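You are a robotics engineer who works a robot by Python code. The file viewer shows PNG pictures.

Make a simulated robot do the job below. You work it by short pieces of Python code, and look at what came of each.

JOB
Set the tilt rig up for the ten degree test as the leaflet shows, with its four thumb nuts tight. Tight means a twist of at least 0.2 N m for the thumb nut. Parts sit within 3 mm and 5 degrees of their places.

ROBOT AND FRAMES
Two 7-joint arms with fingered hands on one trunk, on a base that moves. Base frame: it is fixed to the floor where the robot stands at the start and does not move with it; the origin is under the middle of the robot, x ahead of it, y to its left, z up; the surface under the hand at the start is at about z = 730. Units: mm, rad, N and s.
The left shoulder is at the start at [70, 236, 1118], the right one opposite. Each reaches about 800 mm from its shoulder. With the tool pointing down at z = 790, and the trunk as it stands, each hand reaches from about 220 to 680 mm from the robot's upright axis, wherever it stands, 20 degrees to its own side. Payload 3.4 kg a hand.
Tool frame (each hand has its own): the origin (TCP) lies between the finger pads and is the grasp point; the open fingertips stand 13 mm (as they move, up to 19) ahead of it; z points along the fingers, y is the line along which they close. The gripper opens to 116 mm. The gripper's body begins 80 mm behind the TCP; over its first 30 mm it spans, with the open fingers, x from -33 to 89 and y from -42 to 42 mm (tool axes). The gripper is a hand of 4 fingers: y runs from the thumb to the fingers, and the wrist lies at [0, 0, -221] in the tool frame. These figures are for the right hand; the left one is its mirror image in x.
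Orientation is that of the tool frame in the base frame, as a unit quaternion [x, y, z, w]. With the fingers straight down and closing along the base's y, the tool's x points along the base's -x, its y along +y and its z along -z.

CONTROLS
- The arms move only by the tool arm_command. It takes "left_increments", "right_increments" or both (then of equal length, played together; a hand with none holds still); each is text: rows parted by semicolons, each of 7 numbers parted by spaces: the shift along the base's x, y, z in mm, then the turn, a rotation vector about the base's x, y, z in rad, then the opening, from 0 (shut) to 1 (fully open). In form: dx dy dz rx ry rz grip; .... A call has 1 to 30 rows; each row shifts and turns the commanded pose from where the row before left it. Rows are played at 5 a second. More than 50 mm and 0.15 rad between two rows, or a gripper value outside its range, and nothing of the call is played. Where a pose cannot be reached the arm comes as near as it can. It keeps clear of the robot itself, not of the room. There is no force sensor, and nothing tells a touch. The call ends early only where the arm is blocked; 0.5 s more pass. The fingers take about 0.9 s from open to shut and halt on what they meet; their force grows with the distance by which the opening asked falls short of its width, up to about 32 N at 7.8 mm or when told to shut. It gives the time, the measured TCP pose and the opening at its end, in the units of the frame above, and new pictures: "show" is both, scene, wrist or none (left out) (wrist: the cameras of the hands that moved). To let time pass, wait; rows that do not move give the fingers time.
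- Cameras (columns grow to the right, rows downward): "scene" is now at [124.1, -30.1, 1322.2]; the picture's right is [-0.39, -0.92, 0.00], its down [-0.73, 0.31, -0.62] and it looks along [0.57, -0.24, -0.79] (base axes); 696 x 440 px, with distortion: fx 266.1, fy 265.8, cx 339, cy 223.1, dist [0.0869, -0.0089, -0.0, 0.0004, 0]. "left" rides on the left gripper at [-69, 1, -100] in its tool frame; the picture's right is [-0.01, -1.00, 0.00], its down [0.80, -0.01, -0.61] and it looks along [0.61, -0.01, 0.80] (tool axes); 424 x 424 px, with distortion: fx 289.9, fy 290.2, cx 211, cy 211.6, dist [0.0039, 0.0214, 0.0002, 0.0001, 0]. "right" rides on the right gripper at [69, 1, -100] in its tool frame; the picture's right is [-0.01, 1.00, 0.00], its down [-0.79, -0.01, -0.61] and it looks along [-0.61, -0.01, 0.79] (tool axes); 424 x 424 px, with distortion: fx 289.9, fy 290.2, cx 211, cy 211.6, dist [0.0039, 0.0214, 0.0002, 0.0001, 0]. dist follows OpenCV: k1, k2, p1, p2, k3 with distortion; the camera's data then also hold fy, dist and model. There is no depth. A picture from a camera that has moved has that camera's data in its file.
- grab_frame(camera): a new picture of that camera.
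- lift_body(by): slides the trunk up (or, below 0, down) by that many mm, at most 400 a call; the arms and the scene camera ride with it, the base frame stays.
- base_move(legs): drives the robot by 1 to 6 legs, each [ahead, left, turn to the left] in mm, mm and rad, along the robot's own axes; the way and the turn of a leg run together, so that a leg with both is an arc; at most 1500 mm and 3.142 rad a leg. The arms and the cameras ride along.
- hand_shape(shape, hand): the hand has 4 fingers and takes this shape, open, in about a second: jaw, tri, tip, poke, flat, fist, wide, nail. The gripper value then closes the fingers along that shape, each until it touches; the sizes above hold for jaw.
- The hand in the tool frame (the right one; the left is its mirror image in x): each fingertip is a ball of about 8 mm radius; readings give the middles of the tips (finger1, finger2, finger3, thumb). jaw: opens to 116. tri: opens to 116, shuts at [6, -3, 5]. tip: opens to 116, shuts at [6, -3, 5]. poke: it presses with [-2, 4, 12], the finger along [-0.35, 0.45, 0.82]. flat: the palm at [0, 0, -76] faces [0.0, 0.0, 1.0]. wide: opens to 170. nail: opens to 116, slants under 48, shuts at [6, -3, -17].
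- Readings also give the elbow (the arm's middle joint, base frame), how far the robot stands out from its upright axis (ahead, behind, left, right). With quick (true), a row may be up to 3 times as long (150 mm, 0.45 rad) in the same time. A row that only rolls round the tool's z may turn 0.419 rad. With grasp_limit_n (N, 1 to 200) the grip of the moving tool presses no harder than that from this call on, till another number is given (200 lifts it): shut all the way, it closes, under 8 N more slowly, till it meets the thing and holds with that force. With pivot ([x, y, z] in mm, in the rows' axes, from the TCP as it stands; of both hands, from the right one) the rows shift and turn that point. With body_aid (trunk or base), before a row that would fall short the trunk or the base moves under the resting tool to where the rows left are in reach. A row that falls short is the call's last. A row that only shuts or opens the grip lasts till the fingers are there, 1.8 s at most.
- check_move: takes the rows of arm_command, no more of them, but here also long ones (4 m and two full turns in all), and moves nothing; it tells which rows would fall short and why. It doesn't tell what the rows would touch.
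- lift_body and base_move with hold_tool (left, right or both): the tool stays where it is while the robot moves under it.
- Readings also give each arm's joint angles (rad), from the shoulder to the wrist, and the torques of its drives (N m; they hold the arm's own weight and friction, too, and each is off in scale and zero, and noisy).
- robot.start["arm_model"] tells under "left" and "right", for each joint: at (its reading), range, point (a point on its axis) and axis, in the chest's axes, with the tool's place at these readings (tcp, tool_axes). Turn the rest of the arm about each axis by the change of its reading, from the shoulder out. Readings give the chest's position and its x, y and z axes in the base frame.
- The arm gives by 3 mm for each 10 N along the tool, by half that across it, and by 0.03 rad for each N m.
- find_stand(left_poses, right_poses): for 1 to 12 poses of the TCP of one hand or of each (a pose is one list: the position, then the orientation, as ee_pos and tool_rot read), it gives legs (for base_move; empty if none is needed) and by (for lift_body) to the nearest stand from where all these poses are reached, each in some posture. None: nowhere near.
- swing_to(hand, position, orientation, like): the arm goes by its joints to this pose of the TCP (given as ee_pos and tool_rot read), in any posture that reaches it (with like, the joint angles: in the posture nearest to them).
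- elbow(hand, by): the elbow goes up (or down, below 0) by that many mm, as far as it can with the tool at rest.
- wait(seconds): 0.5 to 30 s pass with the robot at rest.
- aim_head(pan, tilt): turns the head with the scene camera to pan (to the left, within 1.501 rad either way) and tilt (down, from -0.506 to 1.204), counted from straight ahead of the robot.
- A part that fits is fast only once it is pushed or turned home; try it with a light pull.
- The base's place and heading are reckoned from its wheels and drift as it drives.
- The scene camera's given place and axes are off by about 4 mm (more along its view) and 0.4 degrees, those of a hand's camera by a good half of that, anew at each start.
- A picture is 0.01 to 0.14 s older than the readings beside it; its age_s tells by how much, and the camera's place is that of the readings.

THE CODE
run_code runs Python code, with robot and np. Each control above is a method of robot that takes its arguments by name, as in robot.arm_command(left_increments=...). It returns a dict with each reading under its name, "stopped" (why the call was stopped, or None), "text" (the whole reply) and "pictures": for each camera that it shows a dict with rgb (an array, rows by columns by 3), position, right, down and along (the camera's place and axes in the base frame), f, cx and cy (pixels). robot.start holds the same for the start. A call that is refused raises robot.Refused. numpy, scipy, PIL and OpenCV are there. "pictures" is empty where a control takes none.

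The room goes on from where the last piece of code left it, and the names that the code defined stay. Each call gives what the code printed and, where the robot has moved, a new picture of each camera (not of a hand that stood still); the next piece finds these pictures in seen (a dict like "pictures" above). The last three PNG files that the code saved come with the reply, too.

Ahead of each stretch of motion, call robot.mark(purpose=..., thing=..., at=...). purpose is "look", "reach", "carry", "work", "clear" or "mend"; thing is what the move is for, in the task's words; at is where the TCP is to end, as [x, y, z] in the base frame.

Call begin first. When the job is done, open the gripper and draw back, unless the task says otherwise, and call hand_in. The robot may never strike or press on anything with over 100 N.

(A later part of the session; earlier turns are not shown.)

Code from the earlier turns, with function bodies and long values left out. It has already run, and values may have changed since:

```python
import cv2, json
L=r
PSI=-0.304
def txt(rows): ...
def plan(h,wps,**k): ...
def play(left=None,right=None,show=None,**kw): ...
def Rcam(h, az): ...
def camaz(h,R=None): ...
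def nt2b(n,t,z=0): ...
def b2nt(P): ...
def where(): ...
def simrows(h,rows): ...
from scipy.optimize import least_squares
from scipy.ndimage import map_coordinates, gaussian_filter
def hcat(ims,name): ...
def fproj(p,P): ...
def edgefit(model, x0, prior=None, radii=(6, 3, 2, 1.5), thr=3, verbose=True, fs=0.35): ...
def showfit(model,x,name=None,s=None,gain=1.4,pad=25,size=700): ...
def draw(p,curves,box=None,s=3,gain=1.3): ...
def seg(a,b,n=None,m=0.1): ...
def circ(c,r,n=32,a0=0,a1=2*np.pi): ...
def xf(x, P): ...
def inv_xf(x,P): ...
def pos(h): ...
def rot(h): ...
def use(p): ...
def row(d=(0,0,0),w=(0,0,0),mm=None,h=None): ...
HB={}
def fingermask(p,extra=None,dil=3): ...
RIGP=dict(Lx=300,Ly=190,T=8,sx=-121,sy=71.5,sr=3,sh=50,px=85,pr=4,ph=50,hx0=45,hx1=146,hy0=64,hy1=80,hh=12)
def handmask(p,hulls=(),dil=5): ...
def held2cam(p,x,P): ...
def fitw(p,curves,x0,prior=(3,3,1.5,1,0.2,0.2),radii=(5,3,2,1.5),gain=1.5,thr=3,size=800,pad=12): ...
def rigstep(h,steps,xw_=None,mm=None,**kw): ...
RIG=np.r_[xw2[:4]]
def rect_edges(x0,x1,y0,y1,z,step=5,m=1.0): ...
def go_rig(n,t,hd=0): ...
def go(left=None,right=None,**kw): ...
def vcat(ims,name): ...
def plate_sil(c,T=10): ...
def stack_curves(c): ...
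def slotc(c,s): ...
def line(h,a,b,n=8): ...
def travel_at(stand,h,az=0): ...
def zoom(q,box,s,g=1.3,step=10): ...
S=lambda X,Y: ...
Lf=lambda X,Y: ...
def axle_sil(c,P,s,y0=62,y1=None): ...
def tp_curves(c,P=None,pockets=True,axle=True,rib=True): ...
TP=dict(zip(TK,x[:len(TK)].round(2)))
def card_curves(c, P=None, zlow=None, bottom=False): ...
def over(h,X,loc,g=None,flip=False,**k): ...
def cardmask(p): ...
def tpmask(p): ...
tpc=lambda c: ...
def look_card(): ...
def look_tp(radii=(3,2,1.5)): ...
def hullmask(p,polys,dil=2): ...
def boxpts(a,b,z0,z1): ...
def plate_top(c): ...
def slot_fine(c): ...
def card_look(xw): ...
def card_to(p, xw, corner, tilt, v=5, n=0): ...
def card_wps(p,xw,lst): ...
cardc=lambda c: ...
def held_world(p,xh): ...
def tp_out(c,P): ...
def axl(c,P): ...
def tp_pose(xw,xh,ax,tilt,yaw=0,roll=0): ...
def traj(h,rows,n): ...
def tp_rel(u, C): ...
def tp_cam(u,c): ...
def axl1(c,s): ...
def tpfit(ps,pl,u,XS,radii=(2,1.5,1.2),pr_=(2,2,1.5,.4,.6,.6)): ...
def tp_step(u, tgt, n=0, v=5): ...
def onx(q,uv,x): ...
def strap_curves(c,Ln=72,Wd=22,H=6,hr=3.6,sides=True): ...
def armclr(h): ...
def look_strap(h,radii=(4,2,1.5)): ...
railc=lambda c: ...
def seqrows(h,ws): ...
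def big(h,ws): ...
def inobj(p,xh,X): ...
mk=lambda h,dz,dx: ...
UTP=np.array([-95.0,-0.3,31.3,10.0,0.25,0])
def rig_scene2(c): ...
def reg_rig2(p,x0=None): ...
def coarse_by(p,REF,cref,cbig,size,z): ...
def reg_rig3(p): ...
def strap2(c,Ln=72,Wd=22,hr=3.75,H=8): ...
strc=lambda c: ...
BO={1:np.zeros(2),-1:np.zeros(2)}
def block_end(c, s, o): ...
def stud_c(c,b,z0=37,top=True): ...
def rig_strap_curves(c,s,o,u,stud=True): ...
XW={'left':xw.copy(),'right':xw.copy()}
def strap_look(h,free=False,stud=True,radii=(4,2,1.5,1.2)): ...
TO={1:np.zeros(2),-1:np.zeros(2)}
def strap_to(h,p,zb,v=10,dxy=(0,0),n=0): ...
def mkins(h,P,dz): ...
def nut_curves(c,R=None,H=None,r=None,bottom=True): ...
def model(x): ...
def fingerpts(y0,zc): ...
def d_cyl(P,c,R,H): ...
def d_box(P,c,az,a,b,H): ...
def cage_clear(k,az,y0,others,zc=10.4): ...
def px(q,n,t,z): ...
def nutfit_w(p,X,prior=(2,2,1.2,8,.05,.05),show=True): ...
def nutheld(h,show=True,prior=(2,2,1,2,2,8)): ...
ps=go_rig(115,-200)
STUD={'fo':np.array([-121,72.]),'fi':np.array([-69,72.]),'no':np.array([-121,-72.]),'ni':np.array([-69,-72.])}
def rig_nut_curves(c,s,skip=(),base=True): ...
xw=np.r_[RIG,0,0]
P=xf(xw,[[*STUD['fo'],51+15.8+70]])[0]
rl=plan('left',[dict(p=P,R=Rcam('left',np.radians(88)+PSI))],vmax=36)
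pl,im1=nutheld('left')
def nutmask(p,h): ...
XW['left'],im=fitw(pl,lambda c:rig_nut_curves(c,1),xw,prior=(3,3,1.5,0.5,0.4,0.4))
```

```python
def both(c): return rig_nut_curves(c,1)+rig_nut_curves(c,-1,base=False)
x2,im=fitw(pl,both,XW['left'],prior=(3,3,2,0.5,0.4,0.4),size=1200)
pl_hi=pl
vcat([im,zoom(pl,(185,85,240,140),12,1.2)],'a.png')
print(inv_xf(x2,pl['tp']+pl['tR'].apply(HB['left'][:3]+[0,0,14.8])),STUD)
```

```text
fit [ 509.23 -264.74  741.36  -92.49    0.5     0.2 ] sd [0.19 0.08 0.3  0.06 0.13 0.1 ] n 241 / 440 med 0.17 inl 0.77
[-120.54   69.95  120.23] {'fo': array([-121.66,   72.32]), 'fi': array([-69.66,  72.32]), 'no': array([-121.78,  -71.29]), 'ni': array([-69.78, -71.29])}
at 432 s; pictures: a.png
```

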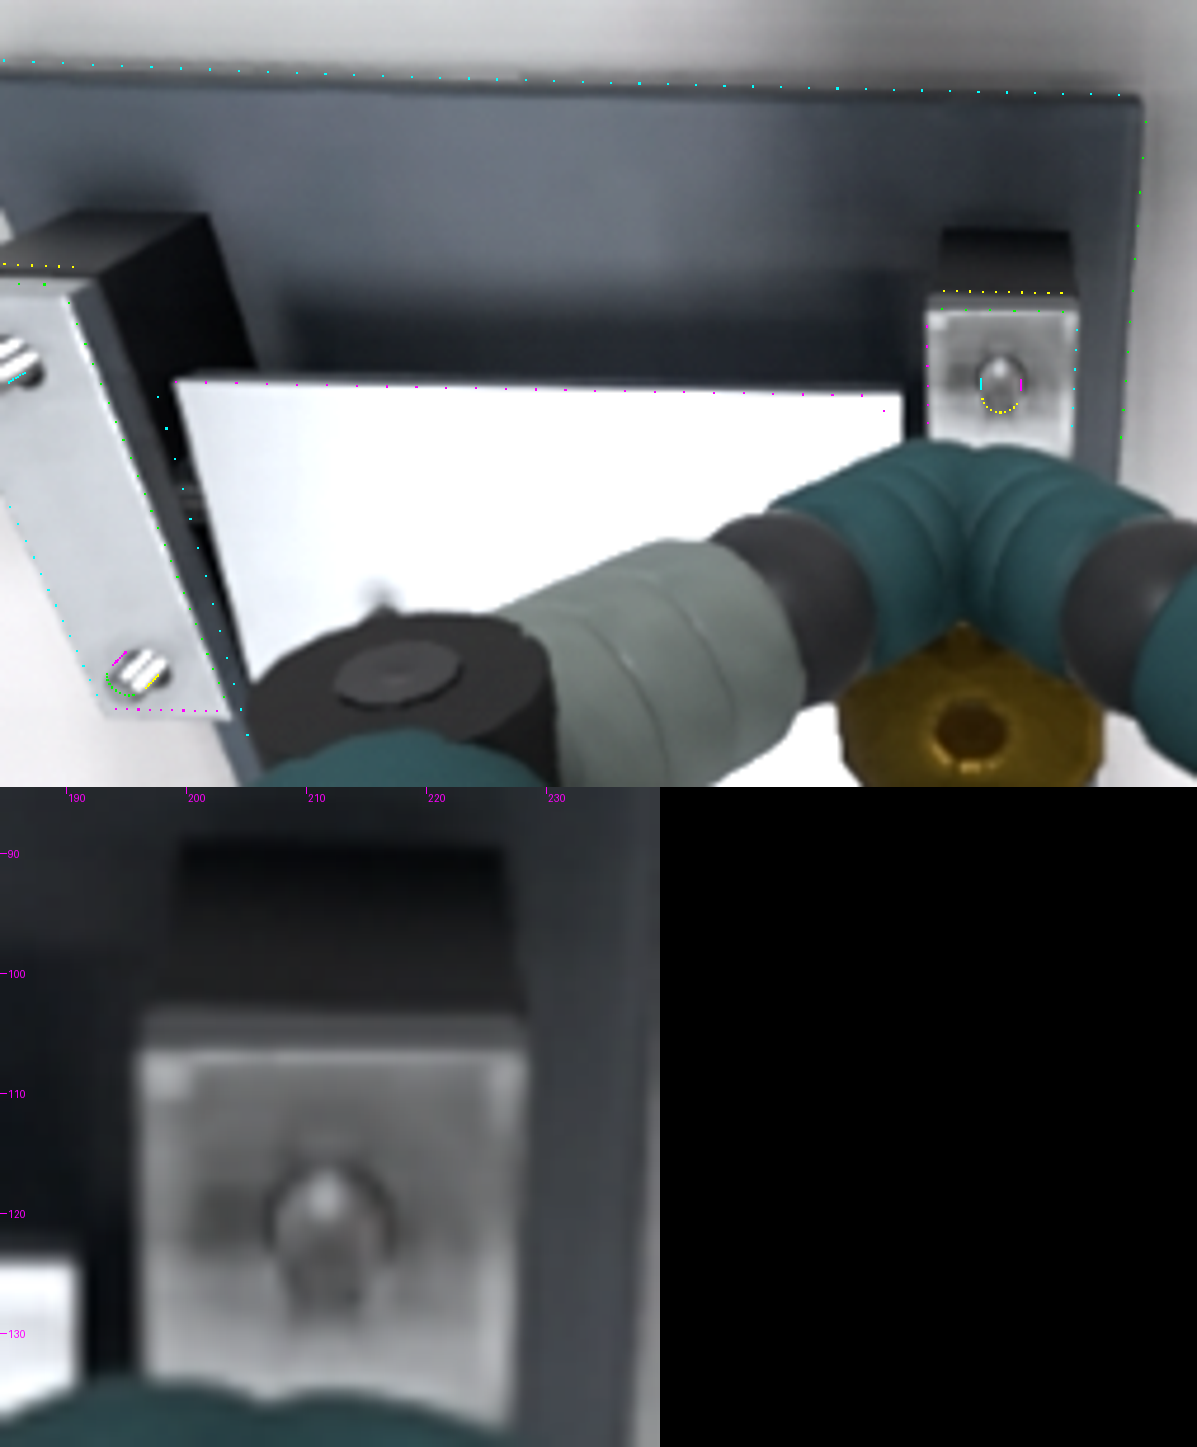

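```python
def fixed_curves(c,sides=(1,-1)):
    out=[]
    for s in sides:
        o=BO[s];so=np.array([-95+o[0],72*s+o[1],44.])
        out+=[C+so for C in strc(c-so)[:5]]
        for k in STUD:
            if np.sign(STUD[k][1])==s: out+=stud_c(c,STUD[k],z0=44)
    a_,b_=RIGP['Lx']/2,RIGP['Ly']/2
    out+=[seg([-a_,b_,0],[60,b_,0],40,0.01),seg([-a_,-b_,0],[-a_,b_,0],40,0.02)] if c[0]>-a_ else [seg([-a_,b_,0],[60,b_,0],40,0.01),seg([-a_,-b_,-10],[-a_,b_,-10],40,0.02)]
    return out
x3,im=fitw(pl,fixed_curves,x2,prior=(3,3,2,0.5,0.4,0.4),size=1200)
def pm(u):
    U=np.array([u[0],u[1],UTP[2],UTP[3],u[2],0])
    cs=[seg([-20,s*55,0],[40,s*55,0],30,0.02) for s in(1,-1)]+[seg([TP['x0'],-55,0],[TP['x0'],55,0],24,0.03)]
    cs+=rect_edges(TP['p1']-TP['pl'],TP['p1']+TP['pl'],12,50,0,(8,7))+rect_edges(TP['p2']-TP['pl'],TP['p2']+TP['pl'],12,50,0,(8,7))+[seg([60,55,0],[218,55,0],40,0.02)]
    return [(pl,xf(x3,tp_rel(U,C))) for C in cs]
u=edgefit(pm,[-95,2.5,0.25],prior=(3,4,2),radii=(5,3,2,1.5))
hcat([im]+showfit(pm,u,None,gain=1.0,size=900),'a.png')
hcat([zoom(ps,(295,185,440,285),9,1.0)],'b.png')
```

```text
fit [ 509.32 -264.77  741.39  -92.44    0.47    0.24] sd [0.18 0.08 0.32 0.06 0.13 0.13] n 180 / 332 med 0.27 inl 0.71
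fit [-95.11   2.92   0.11] sd [0.08 0.08 0.13] n 51 / 184 med 0.05 inl 0.96
at 432 s; pictures: a.png, b.png
```

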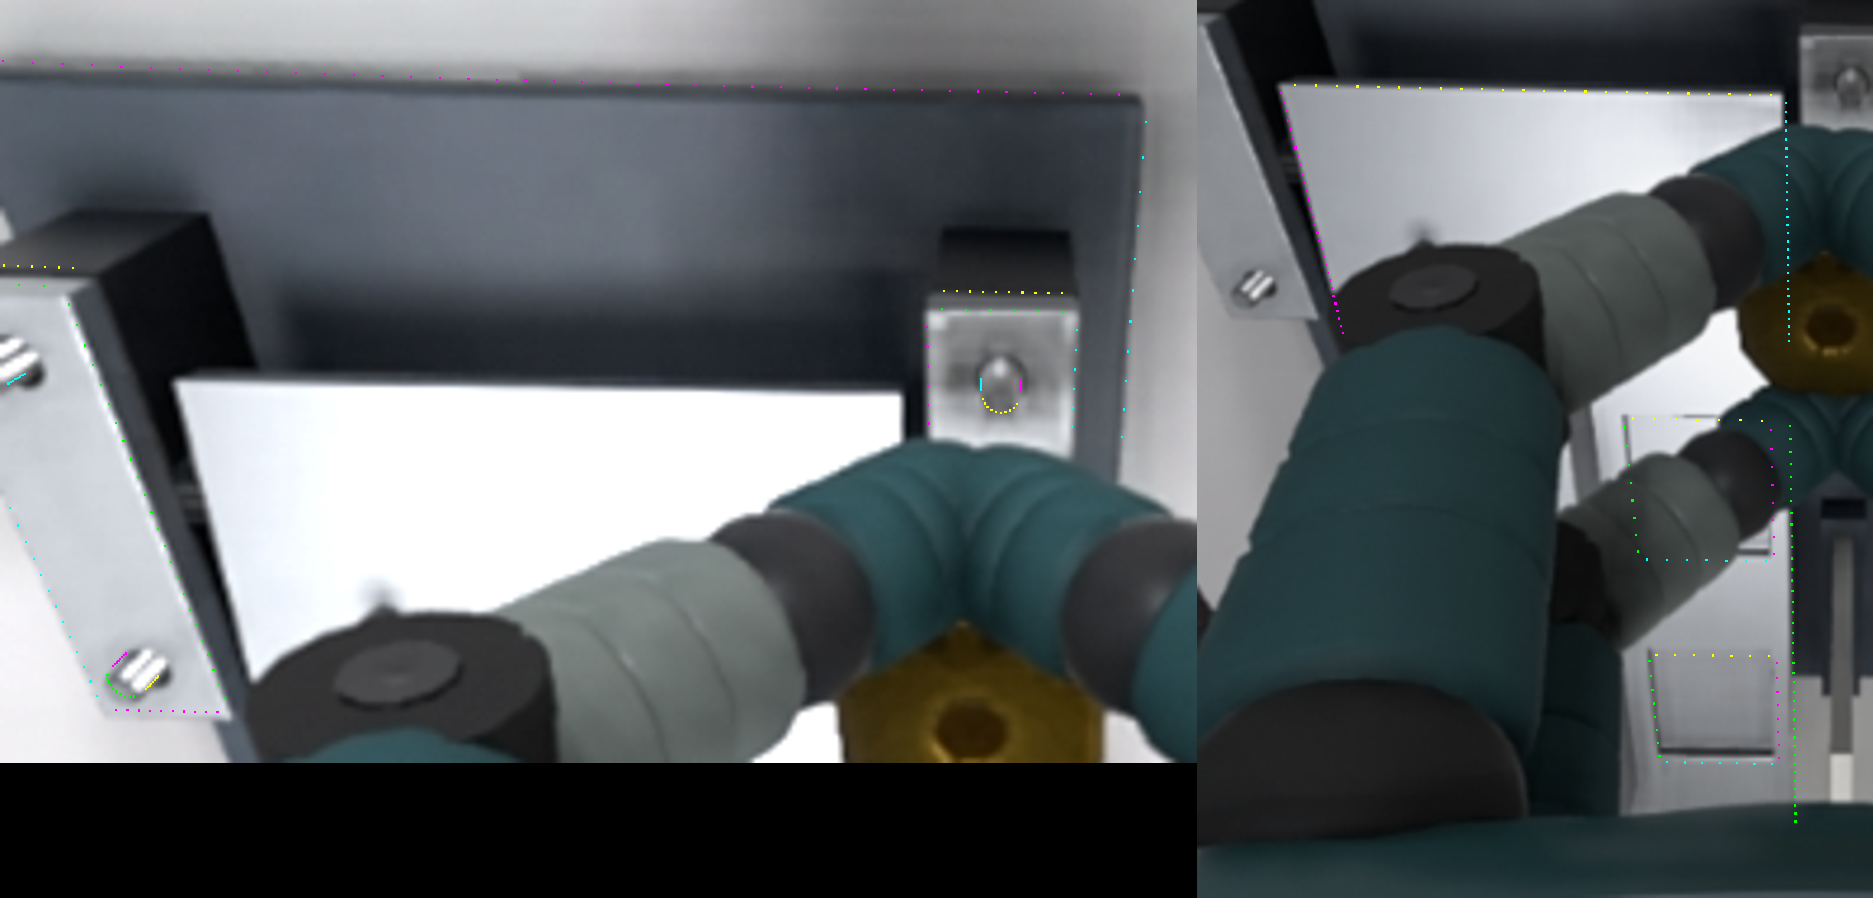

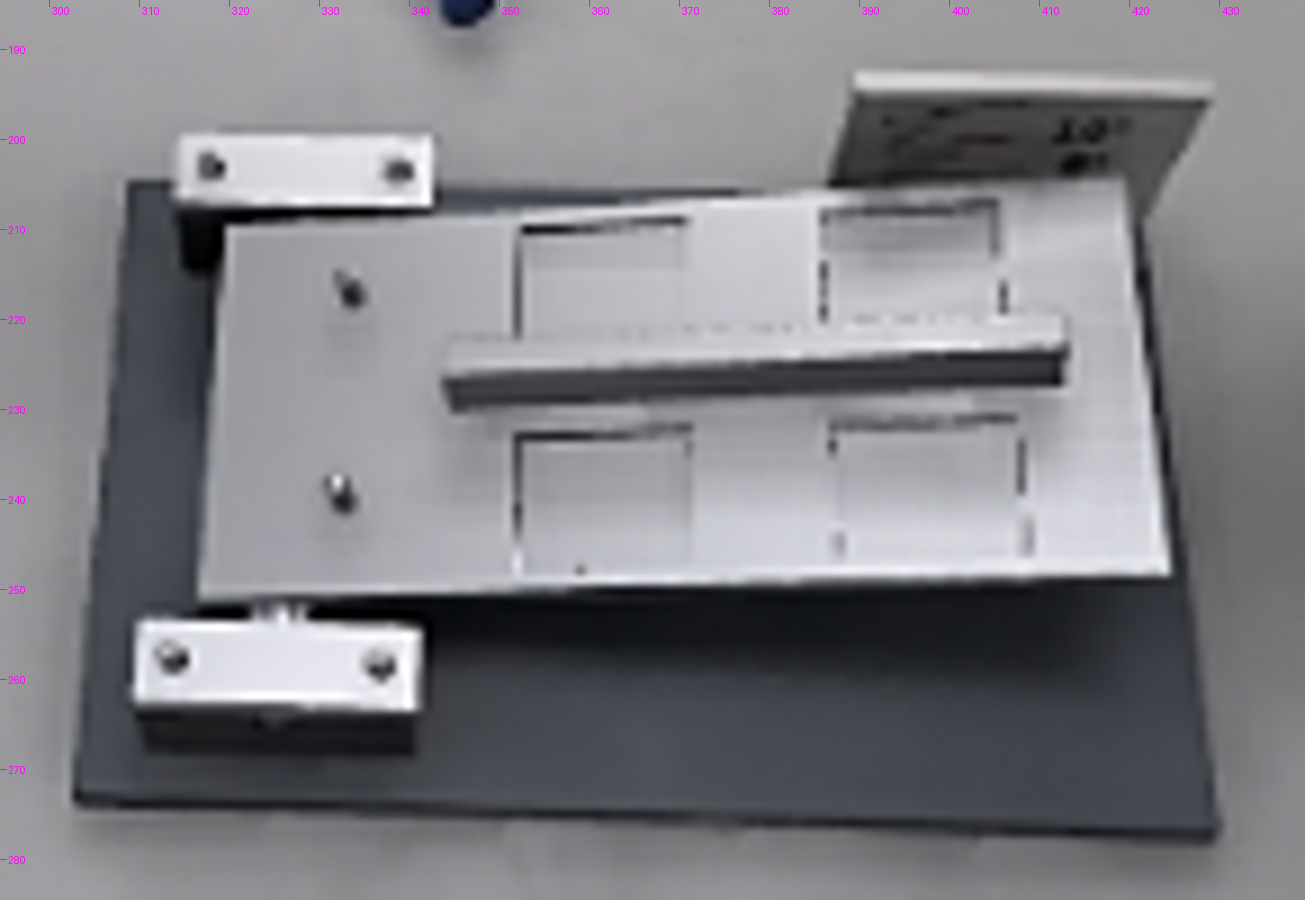

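```python
UTP=np.array([-95.1,2.9,31.3,10,0.11,0]);XW['left']=x3
use(pl)
def nut_bottom(p,h,xw_): return inv_xf(xw_,p['tp']+p['tR'].apply(HB[h][:3]+[0,0,14.8]))
R=Rcam('left',np.radians(88)+PSI)
P=xf(x3,[[*STUD['fo'],54.5]])[0]-R.apply(HB['left'][:3]+[0,0,14.8])
go(plan('left',[dict(p=P+[0,0,15],R=R,v=22),dict(p=P,R=R,v=8)]))
pl,im1=nutheld('left');nutmask(pl,'left')
def low_curves(c,s,skip):
    o=BO[s];out=rig_nut_curves(c,s,skip)+block_end(c,s,o)[:2]
    return out
x4,im=fitw(pl,lambda c:low_curves(c,1,('fo',)),x3,prior=(1.5,1.5,1,0.3,0.2,0.2),size=1000,gain=1.2)
print(nut_bottom(pl,'left',x3),nut_bottom(pl,'left',x4),STUD['fo'])
hcat([im],'a.png')
```

```text
fit [ 1.12  1.39  1.13  1.56  1.32 11.85] sd [0.34 0.06 0.47 1.14 1.51 2.33] n 49 / 80 med 0.16 inl 0.76
fit [ 510.89 -265.54  740.44  -92.18    0.47    0.04] sd [0.24 0.15 0.68 0.09 0.19 0.16] n 57 / 250 med 0.14 inl 0.77
[-121.4    72.57   54.88] [-121.6    71.52   56.26] [-121.66   72.32]
at 433 s; pictures: scene, left, a.png
```

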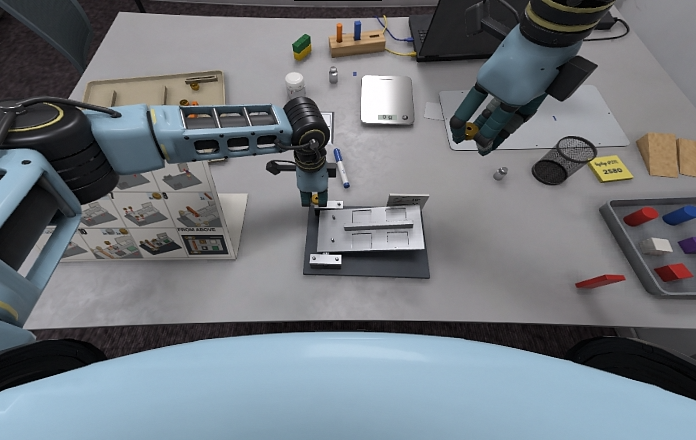

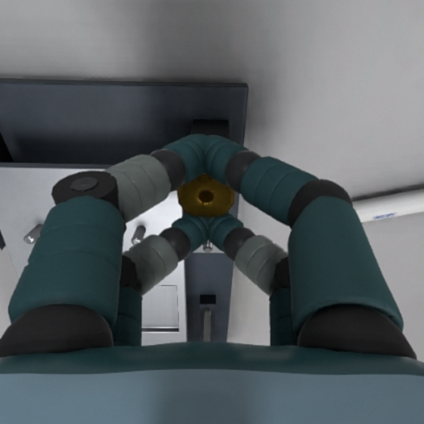

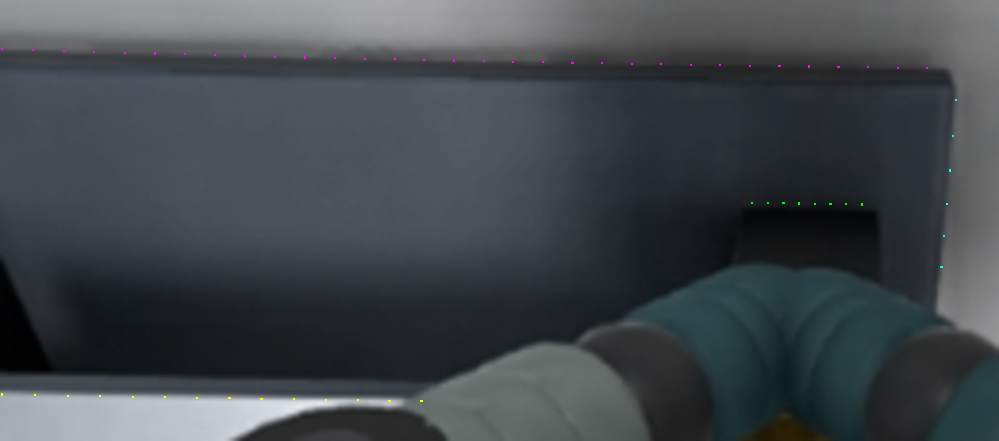

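```python
m=np.ones((424,424),np.uint8)
m[:120]=0;m[:160,:150]=0;m[:165,250:]=0
cv2.fillPoly(m,[np.array([[207,240],[186,257],[180,262],[145,293],[145,340],[268,340],[268,293],[228,257]])],0)
cv2.fillPoly(m,[np.array([[130,222],[172,195],[178,212],[128,248]])],0)
pl['mask']=(m>0)|fingermask(pl,dil=1)
def low2(c):
    out=low_curves(c,1,('fo',))
    out+=[seg([60,94.8,0],[149,94.8,0],20),seg([-60,94.8,0],[60,94.8,0],20)]
    out+=[tp_rel(UTP,C) for C in [seg([30,55,0],[120,55,0],30,0.02)]]
    return out
x5,im=fitw(pl,low2,x4,prior=(1.5,1.5,1,0.3,0.2,0.2),size=1000,gain=1.2,radii=(3,2,1.5))
print(nut_bottom(pl,'left',x5))
hcat([im,draw(pl,[xf(x5,C) for C in low2(inv_xf(x5,pl['position']))],np.array([175,225,240,285]),12,1.3)],'a.png')
```

```text
fit [ 510.33 -265.2   741.78  -92.19    0.85    0.06] sd [0.08 0.11 0.45 0.05 0.11 0.17] n 156 / 320 med 0.16 inl 0.83
[-121.31   72.42   54.39]
at 433 s; pictures: a.png
```

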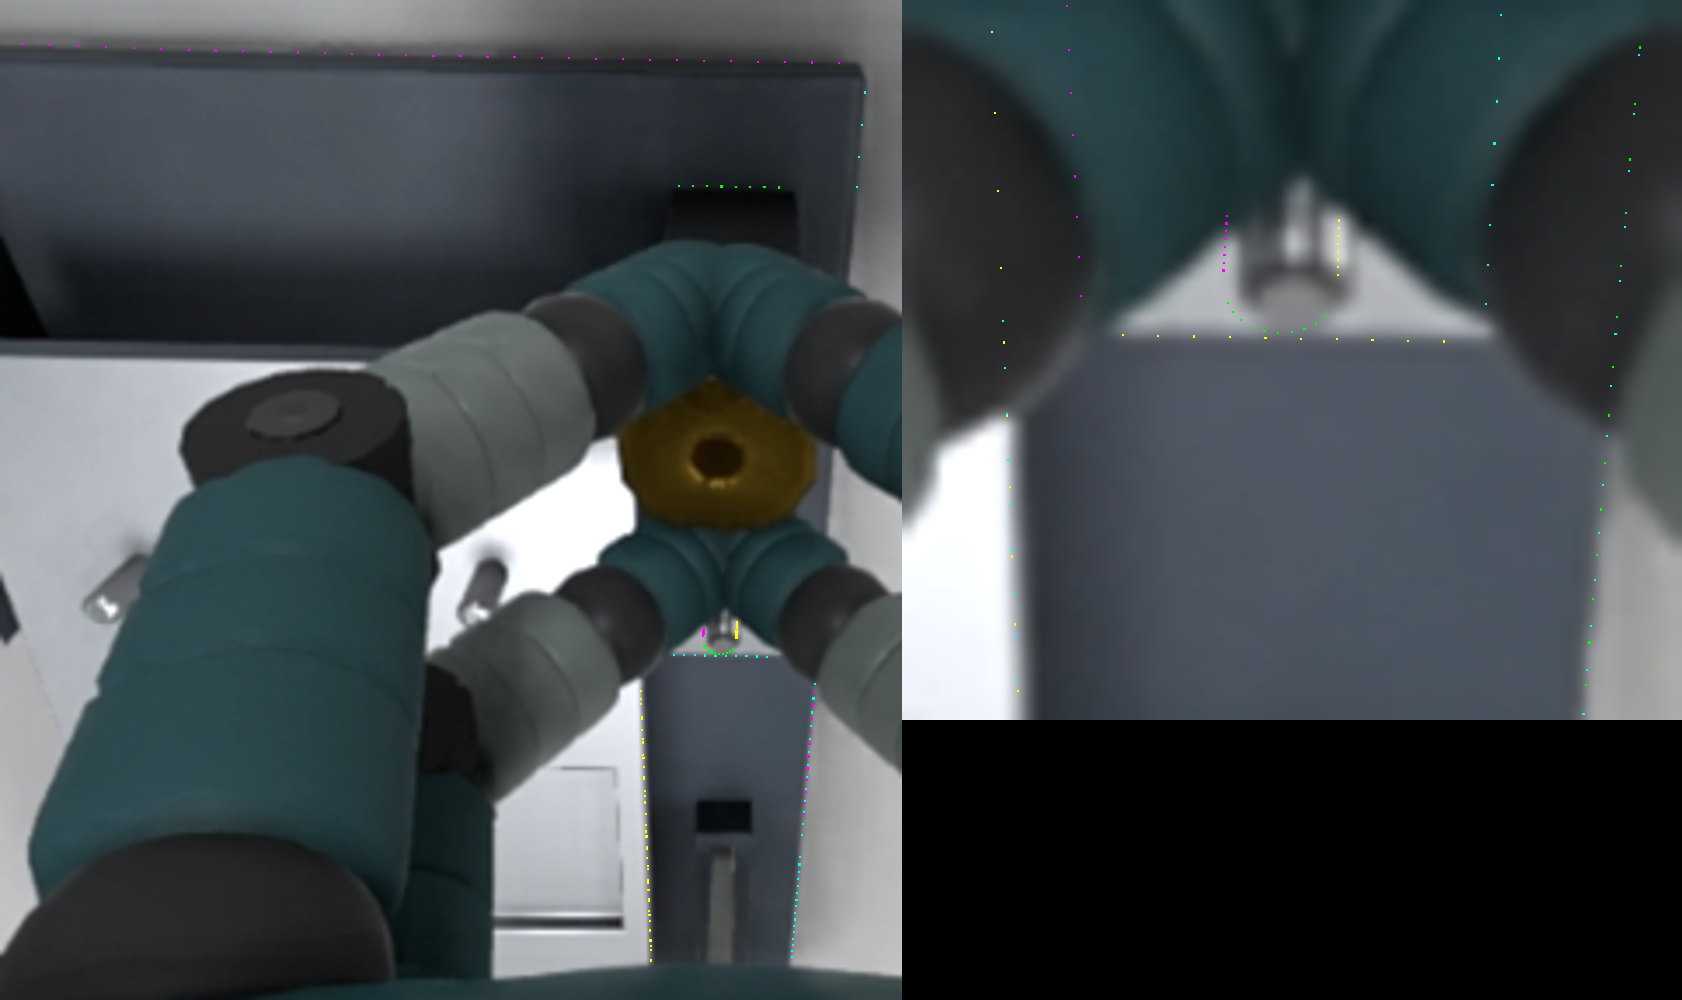

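```python
XW['left']=x5
rigstep('left',[(-0.3,0.3,-2.0),(0,0,-2.0),(0,0,-1.5)],xw_=x5)
pl,im1=nutheld('left')
print(nut_bottom(pl,'left',x5),L['left_ee_pos'],L['left_joint torques'])
hcat([im1],'a.png')
```

```text
fit [0.84 1.33 0.58 1.14 1.62 7.21] sd [0.36 0.06 0.51 1.12 1.43 2.23] n 47 / 80 med 0.16 inl 0.91
[-121.15   72.55   49.55] [333.0, -270.1, 807.9] [8.84, 0.37, 3.68, 1.7, 0.24, 0.1, 0.2]
at 434 s; pictures: scene, left, a.png
```

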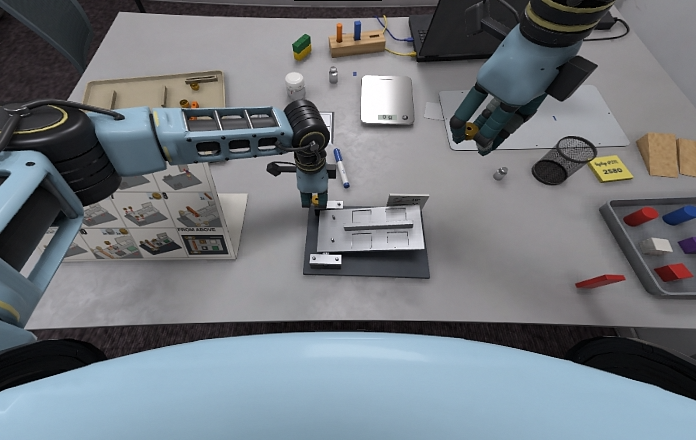

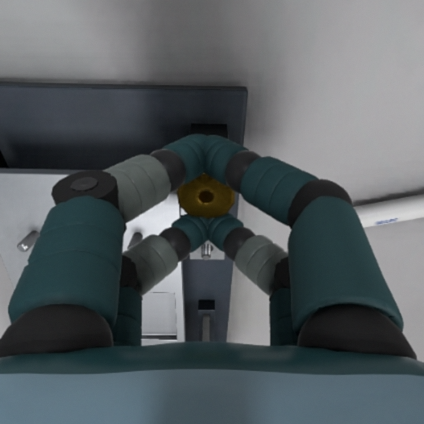

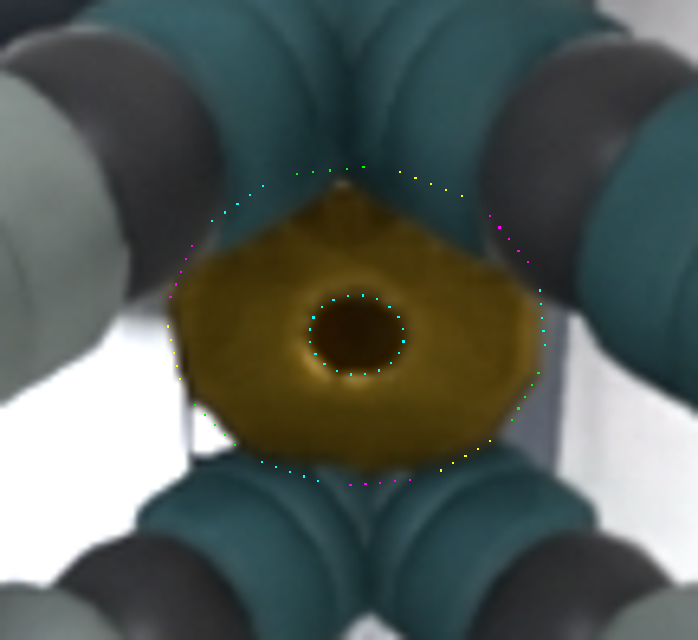

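```python
def holepx(p,c0,r=14):
    a=gaussian_filter(p['rgb'].astype(float),(0.6,0.6,0));G=a[...,1]+0.3*a[...,0]
    u0,v0=c0;yy,xx=np.mgrid[:424,:424]
    for _ in range(3):
        d=np.hypot(xx-u0,(yy-v0)*1.2);ins=np.median(G[d<4]);out=np.median(G[(d>11)&(d<15)])
        w=np.clip((out-G)/(out-ins),0,1);w=np.clip((w-0.3)/0.4,0,1)*(d<11.5);u0,v0=(w*xx).sum()/w.sum(),(w*yy).sum()/w.sum()
    return np.array([u0,v0,np.sqrt(w.sum()/np.pi)])
print(holepx(pl_hi,(206,196)),holepx(pl,(206,196)))
rigstep('left',[(-0.3,0,-1.5),(0,0,-1.2)],xw_=x5)
pl,im1=nutheld('left');print(holepx(pl,(206,196)))
print(nut_bottom(pl,'left',x5),L['left_ee_pos'],L['left_joint torques'])
hcat([im1],'a.png')
```

```text
[205.65 195.67   6.18] [205.79 196.13   6.24]
fit [ 1.2   1.35 -0.65  1.61  1.86 14.42] sd [0.35 0.06 0.49 1.04 1.6  2.1 ] n 48 / 80 med 0.21 inl 0.71
[205.93 197.5    6.74]
[-123.45   74.     49.57] [334.3, -270.0, 806.5] [7.81, -0.04, 2.84, 1.35, 0.26, -0.06, 0.19]
at 435 s; pictures: scene, a.png
```

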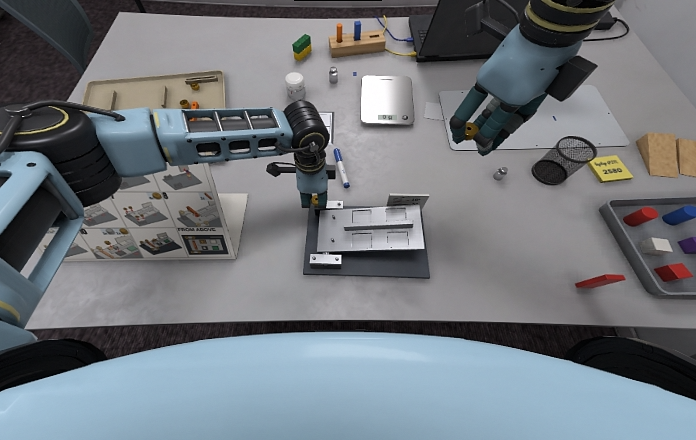

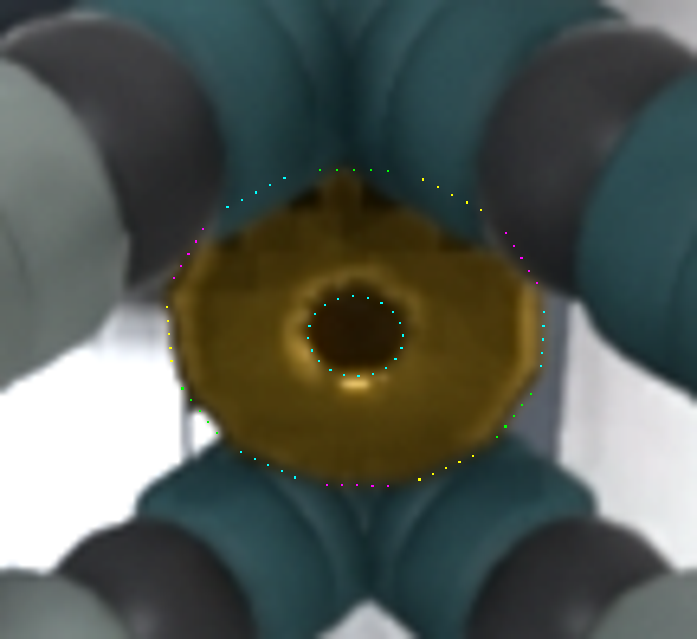

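```python
pl['mask']=(m>0)|fingermask(pl,dil=1)
x6,im=fitw(pl,low2,x5,prior=(2.5,2.5,1,0.3,0.4,0.4),size=1000,gain=1.2,radii=(4,3,2,1.5))
print(nut_bottom(pl,'left',x6))
hcat([im,draw(pl,[xf(x6,C) for C in low2(inv_xf(x6,pl['position']))],np.array([175,225,240,285]),12,1.3)],'a.png')
print(robot.check_move(left_increments=txt([row(w=(0,0,-0.41),h='left')]*10))['text'])
print(L['left_joint angles'],L['left joints allow a turn about the tool\'s z of'] if 'left joints allow a turn about the tool\'s z of' in L else L.keys())
```

```text
fit [ 511.16 -264.35  742.52  -92.08    0.84    0.24] sd [0.09 0.12 0.64 0.06 0.15 0.27] n 149 / 320 med 0.19 inl 0.81
[-122.58   73.42   48.46]
every row is in reach
left fingertips at the last pose, as now bent (base frame): [[315.0, -278.0, 802.0], [353.0, -271.0, 802.0], [352.0, -266.0, 801.0], [315.0, -273.0, 803.0]]
[1.321, 0.387, -1.731, 1.522, -1.796, 1.306, 1.152] [4.014, -1.92]
at 435 s; pictures: scene, a.png
```

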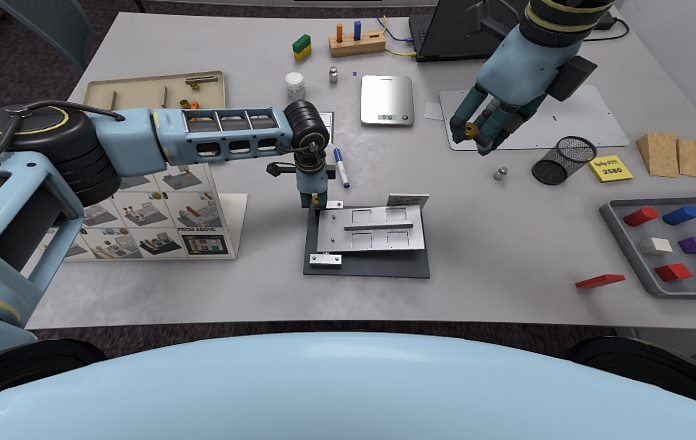

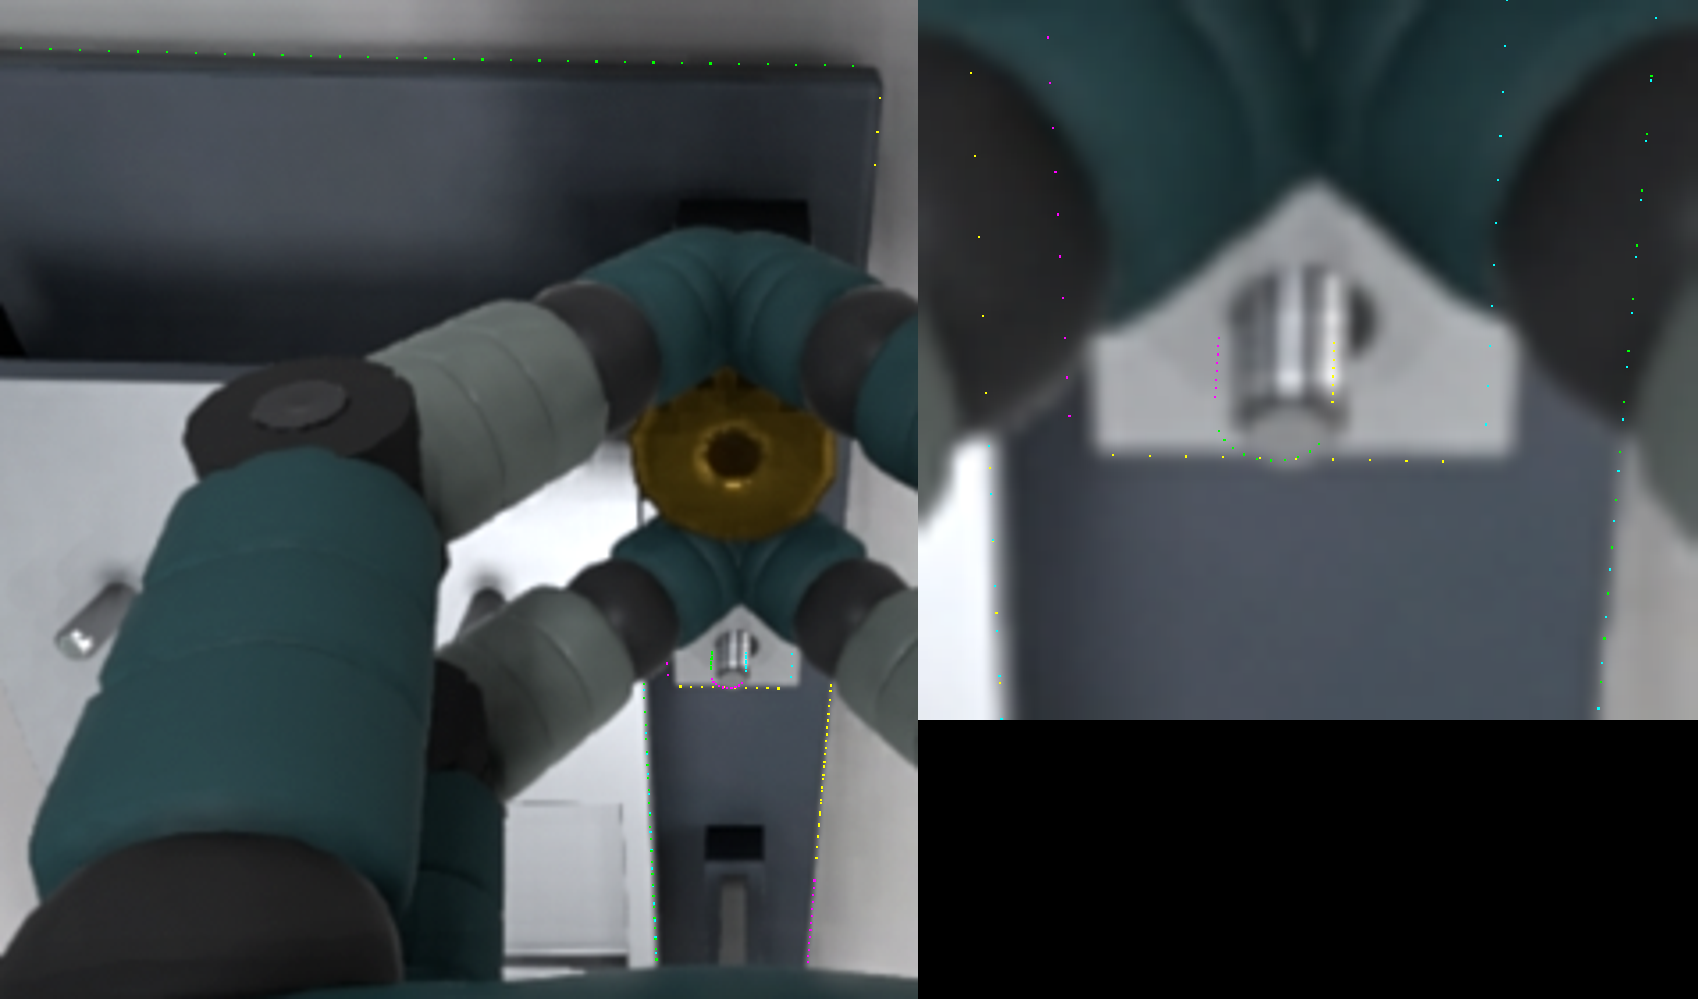

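```python
XW['left']=x6
def rollrows(h,ang,wmax=0.41,dz=0,mm=None):
    n=int(np.ceil(abs(ang)/wmax+1));w=np.ones(n);w[0]=w[-1]=0.5;w=w/w.sum()
    return [row((0,0,dz*f),(0,0,-ang*f),mm=mm,h=h) for f in w]
robot.mark(purpose="work",thing="thumb nut",at=[float(v) for v in pos('left')])
rl=rollrows('left',3.9,0.36)
go(rl)
pl,im1=nutheld('left');print(holepx(pl,(206,196)))
print(L['left_ee_pos'],L['left_joint torques'],L['left_joint angles'],np.degrees(camaz('left')-PSI))
hcat([im1],'a.png')
```

```text
fit [ 1.03  1.78 -0.56  3.36  1.08 12.42] sd [0.31 0.05 0.43 0.93 1.34 1.73] n 50 / 80 med 0.15 inl 0.94
[204.66 197.55   6.72]
[332.3, -271.0, 805.8] [10.0, 1.42, 2.72, -0.36, -0.16, 0.54, 0.24] [1.443, 0.356, -1.887, 1.525, -1.686, 1.21, -2.723] -135.66633891969056
at 438 s; pictures: scene, left, a.png
```

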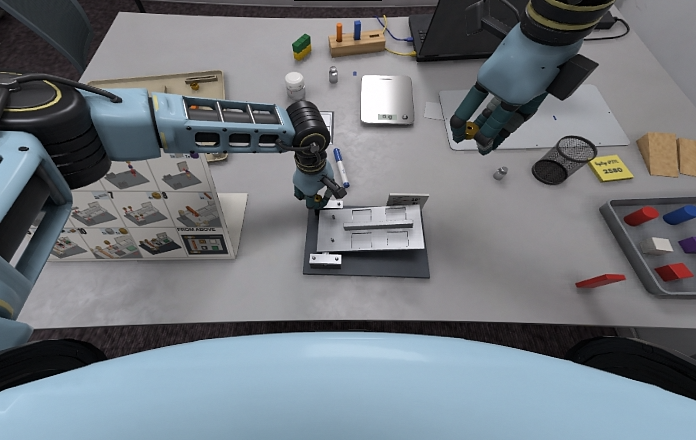

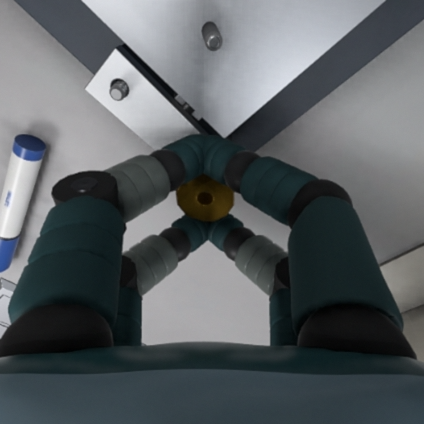

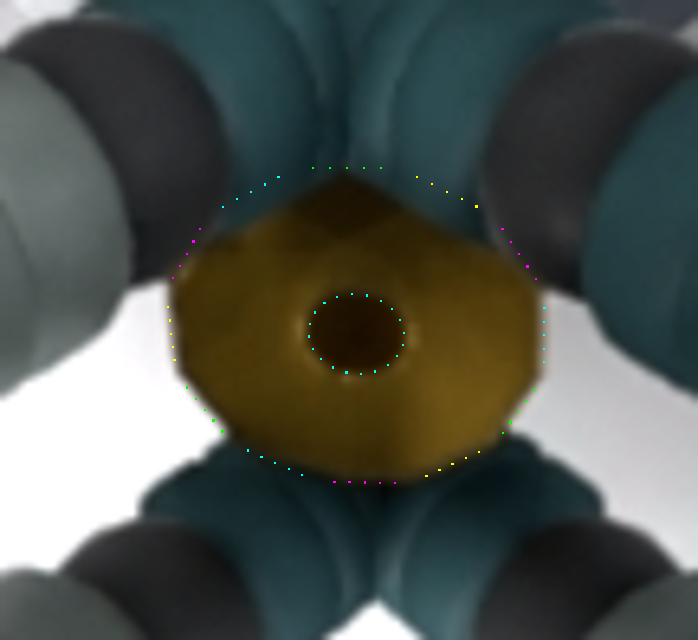

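```python
def pin_c(c,s,U=None):
    U=UTP if U is None else U
    b=tp_rel(U,[[17.5,30*s,0]])[0];t=tp_rel(U,[[17.5,30*s,12]])[0];v=np.cross(t-b,c-b);v/=np.linalg.norm(v)
    return [seg(b+k*2.5*v,t+k*2.5*v,8,0.15) for k in(1,-1)]
def strap_top(c,s):
    o=BO[s];so=np.array([-95+o[0]+SO[s][0],72*s+o[1]+SO[s][1],44.]);a,b=36.05,10.8;out=[]
    for P,Q,nrm in (([-a,b],[a,b],[0,1]),([-a,-b],[a,-b],[0,-1]),([a,-b],[a,b],[1,0]),([-a,-b],[-a,b],[-1,0])):
        n_=24 if nrm[0]==0 else 10
        out.append(seg(so+[*P,-.3],so+[*Q,-.3],n_,0.04))
    return out
SO={1:np.array([0,0.5]),-1:np.array([0,0.])}
def near_curves(c,s,skip=()):
    out=strap_top(c,s)
    for k in STUD:
        if np.sign(STUD[k][1])==s and k not in skip: out+=stud_c(c,STUD[k],z0=44)
    a_,b_=RIGP['Lx']/2,RIGP['Ly']/2
    out+=[seg([-a_,s*b_,0 if s*c[1]<b_ else -10],[60,s*b_,0 if s*c[1]<b_ else -10],40,0.01),seg([-a_,-b_,0 if c[0]>-a_ else -10],[-a_,b_,0 if c[0]>-a_ else -10],40,0.02)]
    out+=[tp_rel(UTP,C) for C in [seg([-21,s*55,0],[120,s*55,0],30,0.02),seg([TP['x0'],-55,0],[TP['x0'],55,0],24,0.03)]]
    return out
nutmask(pl,'left')
x7,im=fitw(pl,lambda c:near_curves(c,1,('fo',)),x6,prior=(2.5,2.5,1.5,0.5,0.4,0.4),size=1100,gain=1.1,radii=(5,3,2,1.5))
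print(nut_bottom(pl,'left',x7))
hcat([im],'a.png')
```

```text
fit [ 511.46 -264.25  739.2   -92.3     0.2    -0.95] sd [0.27 0.24 0.91 0.16 0.2  0.22] n 71 / 228 med 0.15 inl 0.72
[-118.94   73.55   54.45]
at 438 s; pictures: a.png
```

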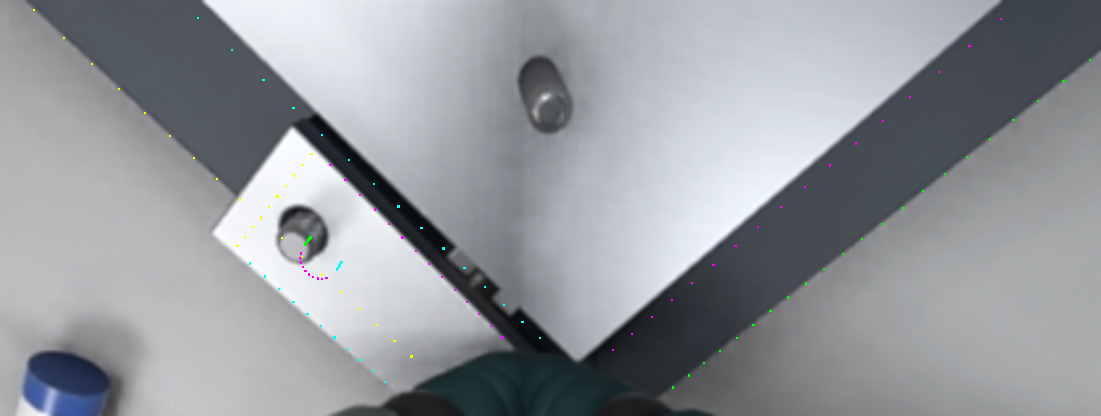

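```python
def showm(p,x,curves,box=(0,0,424,424),s=2.5,g=1.1): return draw(p,[xf(x,C) for C in curves(inv_xf(x,p['position']))],np.array(box),s,g)
a=showm(pl,x6,lambda c:near_curves(c,1,('fo',)),(0,0,424,170),3)
b=zoom(pl,(70,10,260,150),6,1.0)
vcat([a,b],'a.png')
print(L['left_tool_rot'],(rot('left')).as_matrix()[:,2],pl['tp'],L['left_ee_pos'])
```

```text
[0.984, 0.176, 0.003, 0.0] [ 0.  0. -1.] [ 332.6  -271.77  806.17] [332.3, -271.0, 805.8]
at 438 s; pictures: a.png
```

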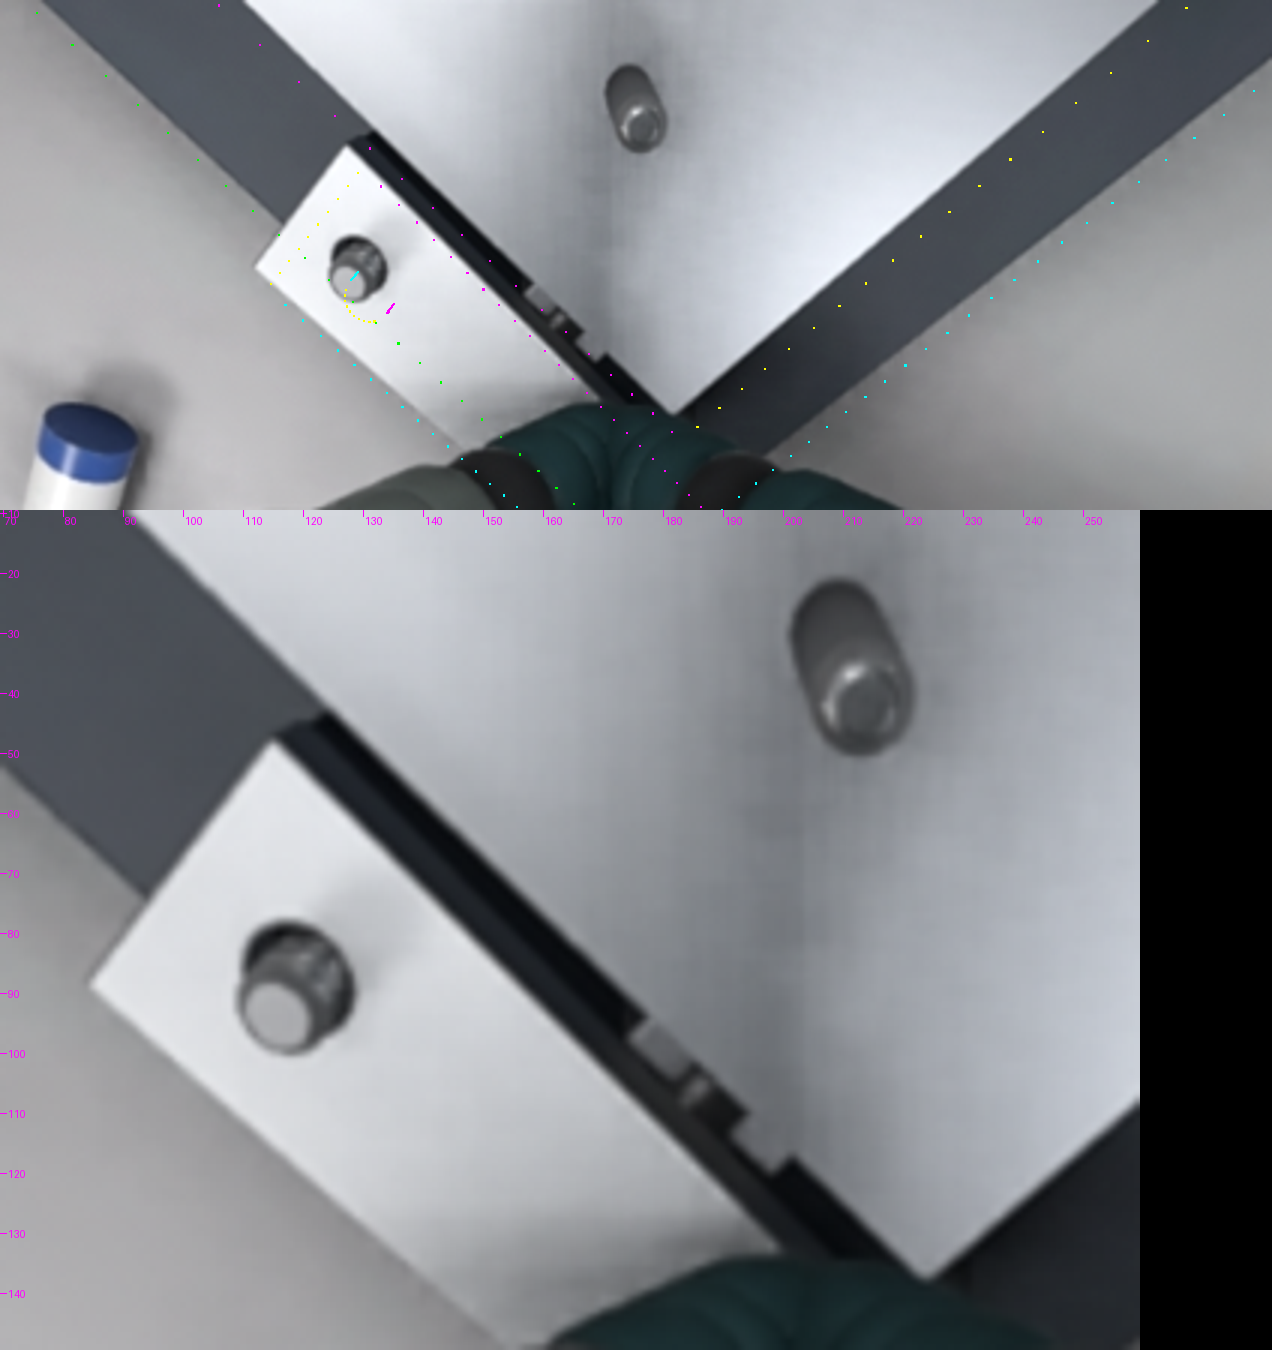

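```python
def pnp_w(p,pts,uvs,x0,prior=(5,5,2,1,0.5,0.5)):
    x0=np.array(x0,float)
    return least_squares(lambda x:np.r_[(fproj(p,xf(x,np.array(pts,float)))-np.array(uvs)).ravel(),(x-x0)/np.array(prior)],x0).x
so=np.array([-95.66,72.82,44])
xi=pnp_w(pl,[so+[36,-10.8,0],so+[36,10.8,0],[*STUD['fi'],51],tp_rel(UTP,[[TP['x0'],55,0]])[0]],[(114.5,47.3),(84,88),(115,93),(223.3,137.2)],x6)
x7,im=fitw(pl,lambda c:near_curves(c,1,('fo',)),xi,prior=(2.5,2.5,1.5,0.5,0.4,0.4),size=1100,gain=1.1,radii=(3,2,1.5))
print(xi,nut_bottom(pl,'left',x7))
hcat([im],'a.png')
```

```text
fit [ 510.4  -267.24  741.46  -91.89   -0.18    0.54] sd [0.13 0.18 0.56 0.13 0.18 0.12] n 112 / 228 med 0.22 inl 0.73
[ 511.56 -268.8   741.04  -91.29    0.61    0.01] [-122.78   75.01   49.57]
at 438 s; pictures: a.png
```

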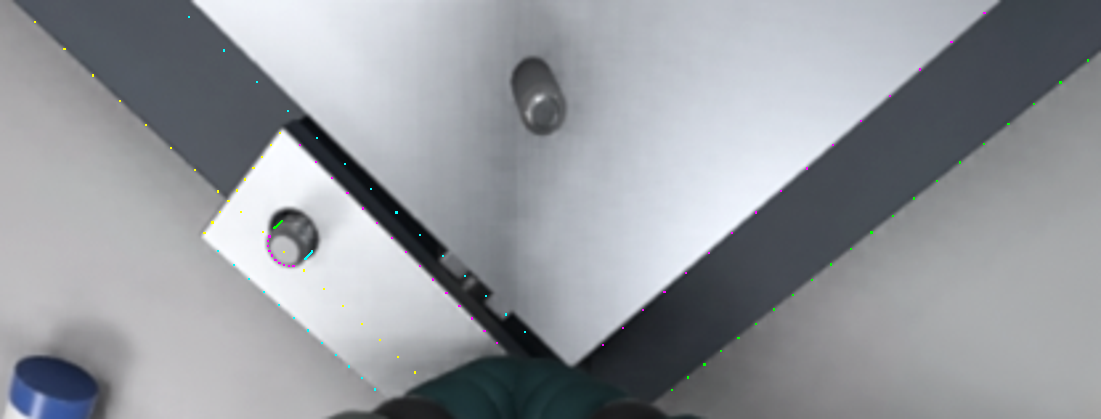

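```python
pl_b=pl;xb=x7
play(left=[row((0,0,1.5),h='left'),row((0,0,1.3),h='left')])
pl,im1=nutheld('left');print(holepx(pl,(205,196)))
nutmask(pl,'left')
x8,im=fitw(pl,lambda c:near_curves(c,1,('fo',)),x7,prior=(2.5,2.5,1.5,0.5,0.4,0.4),size=1100,gain=1.1,radii=(4,3,2,1.5))
print(nut_bottom(pl,'left',x8),L['left_ee_pos'],L['left_joint torques'])
hcat([im1],'a.png')
```

```text
fit [ 0.82  1.84 -0.63  4.03 -0.01 13.26] sd [0.34 0.06 0.46 0.91 1.09 1.94] n 53 / 80 med 0.14 inl 0.85
[204.23 197.34   6.7 ]
fit [ 510.35 -267.87  741.72  -91.87   -0.25    0.42] sd [0.13 0.17 0.53 0.13 0.18 0.12] n 115 / 228 med 0.24 inl 0.78
[-124.33   75.11   51.67] [332.6, -269.2, 807.8] [10.1, -0.38, 4.18, 0.77, 0.35, 0.06, 0.28]
at 439 s; pictures: scene, a.png
```

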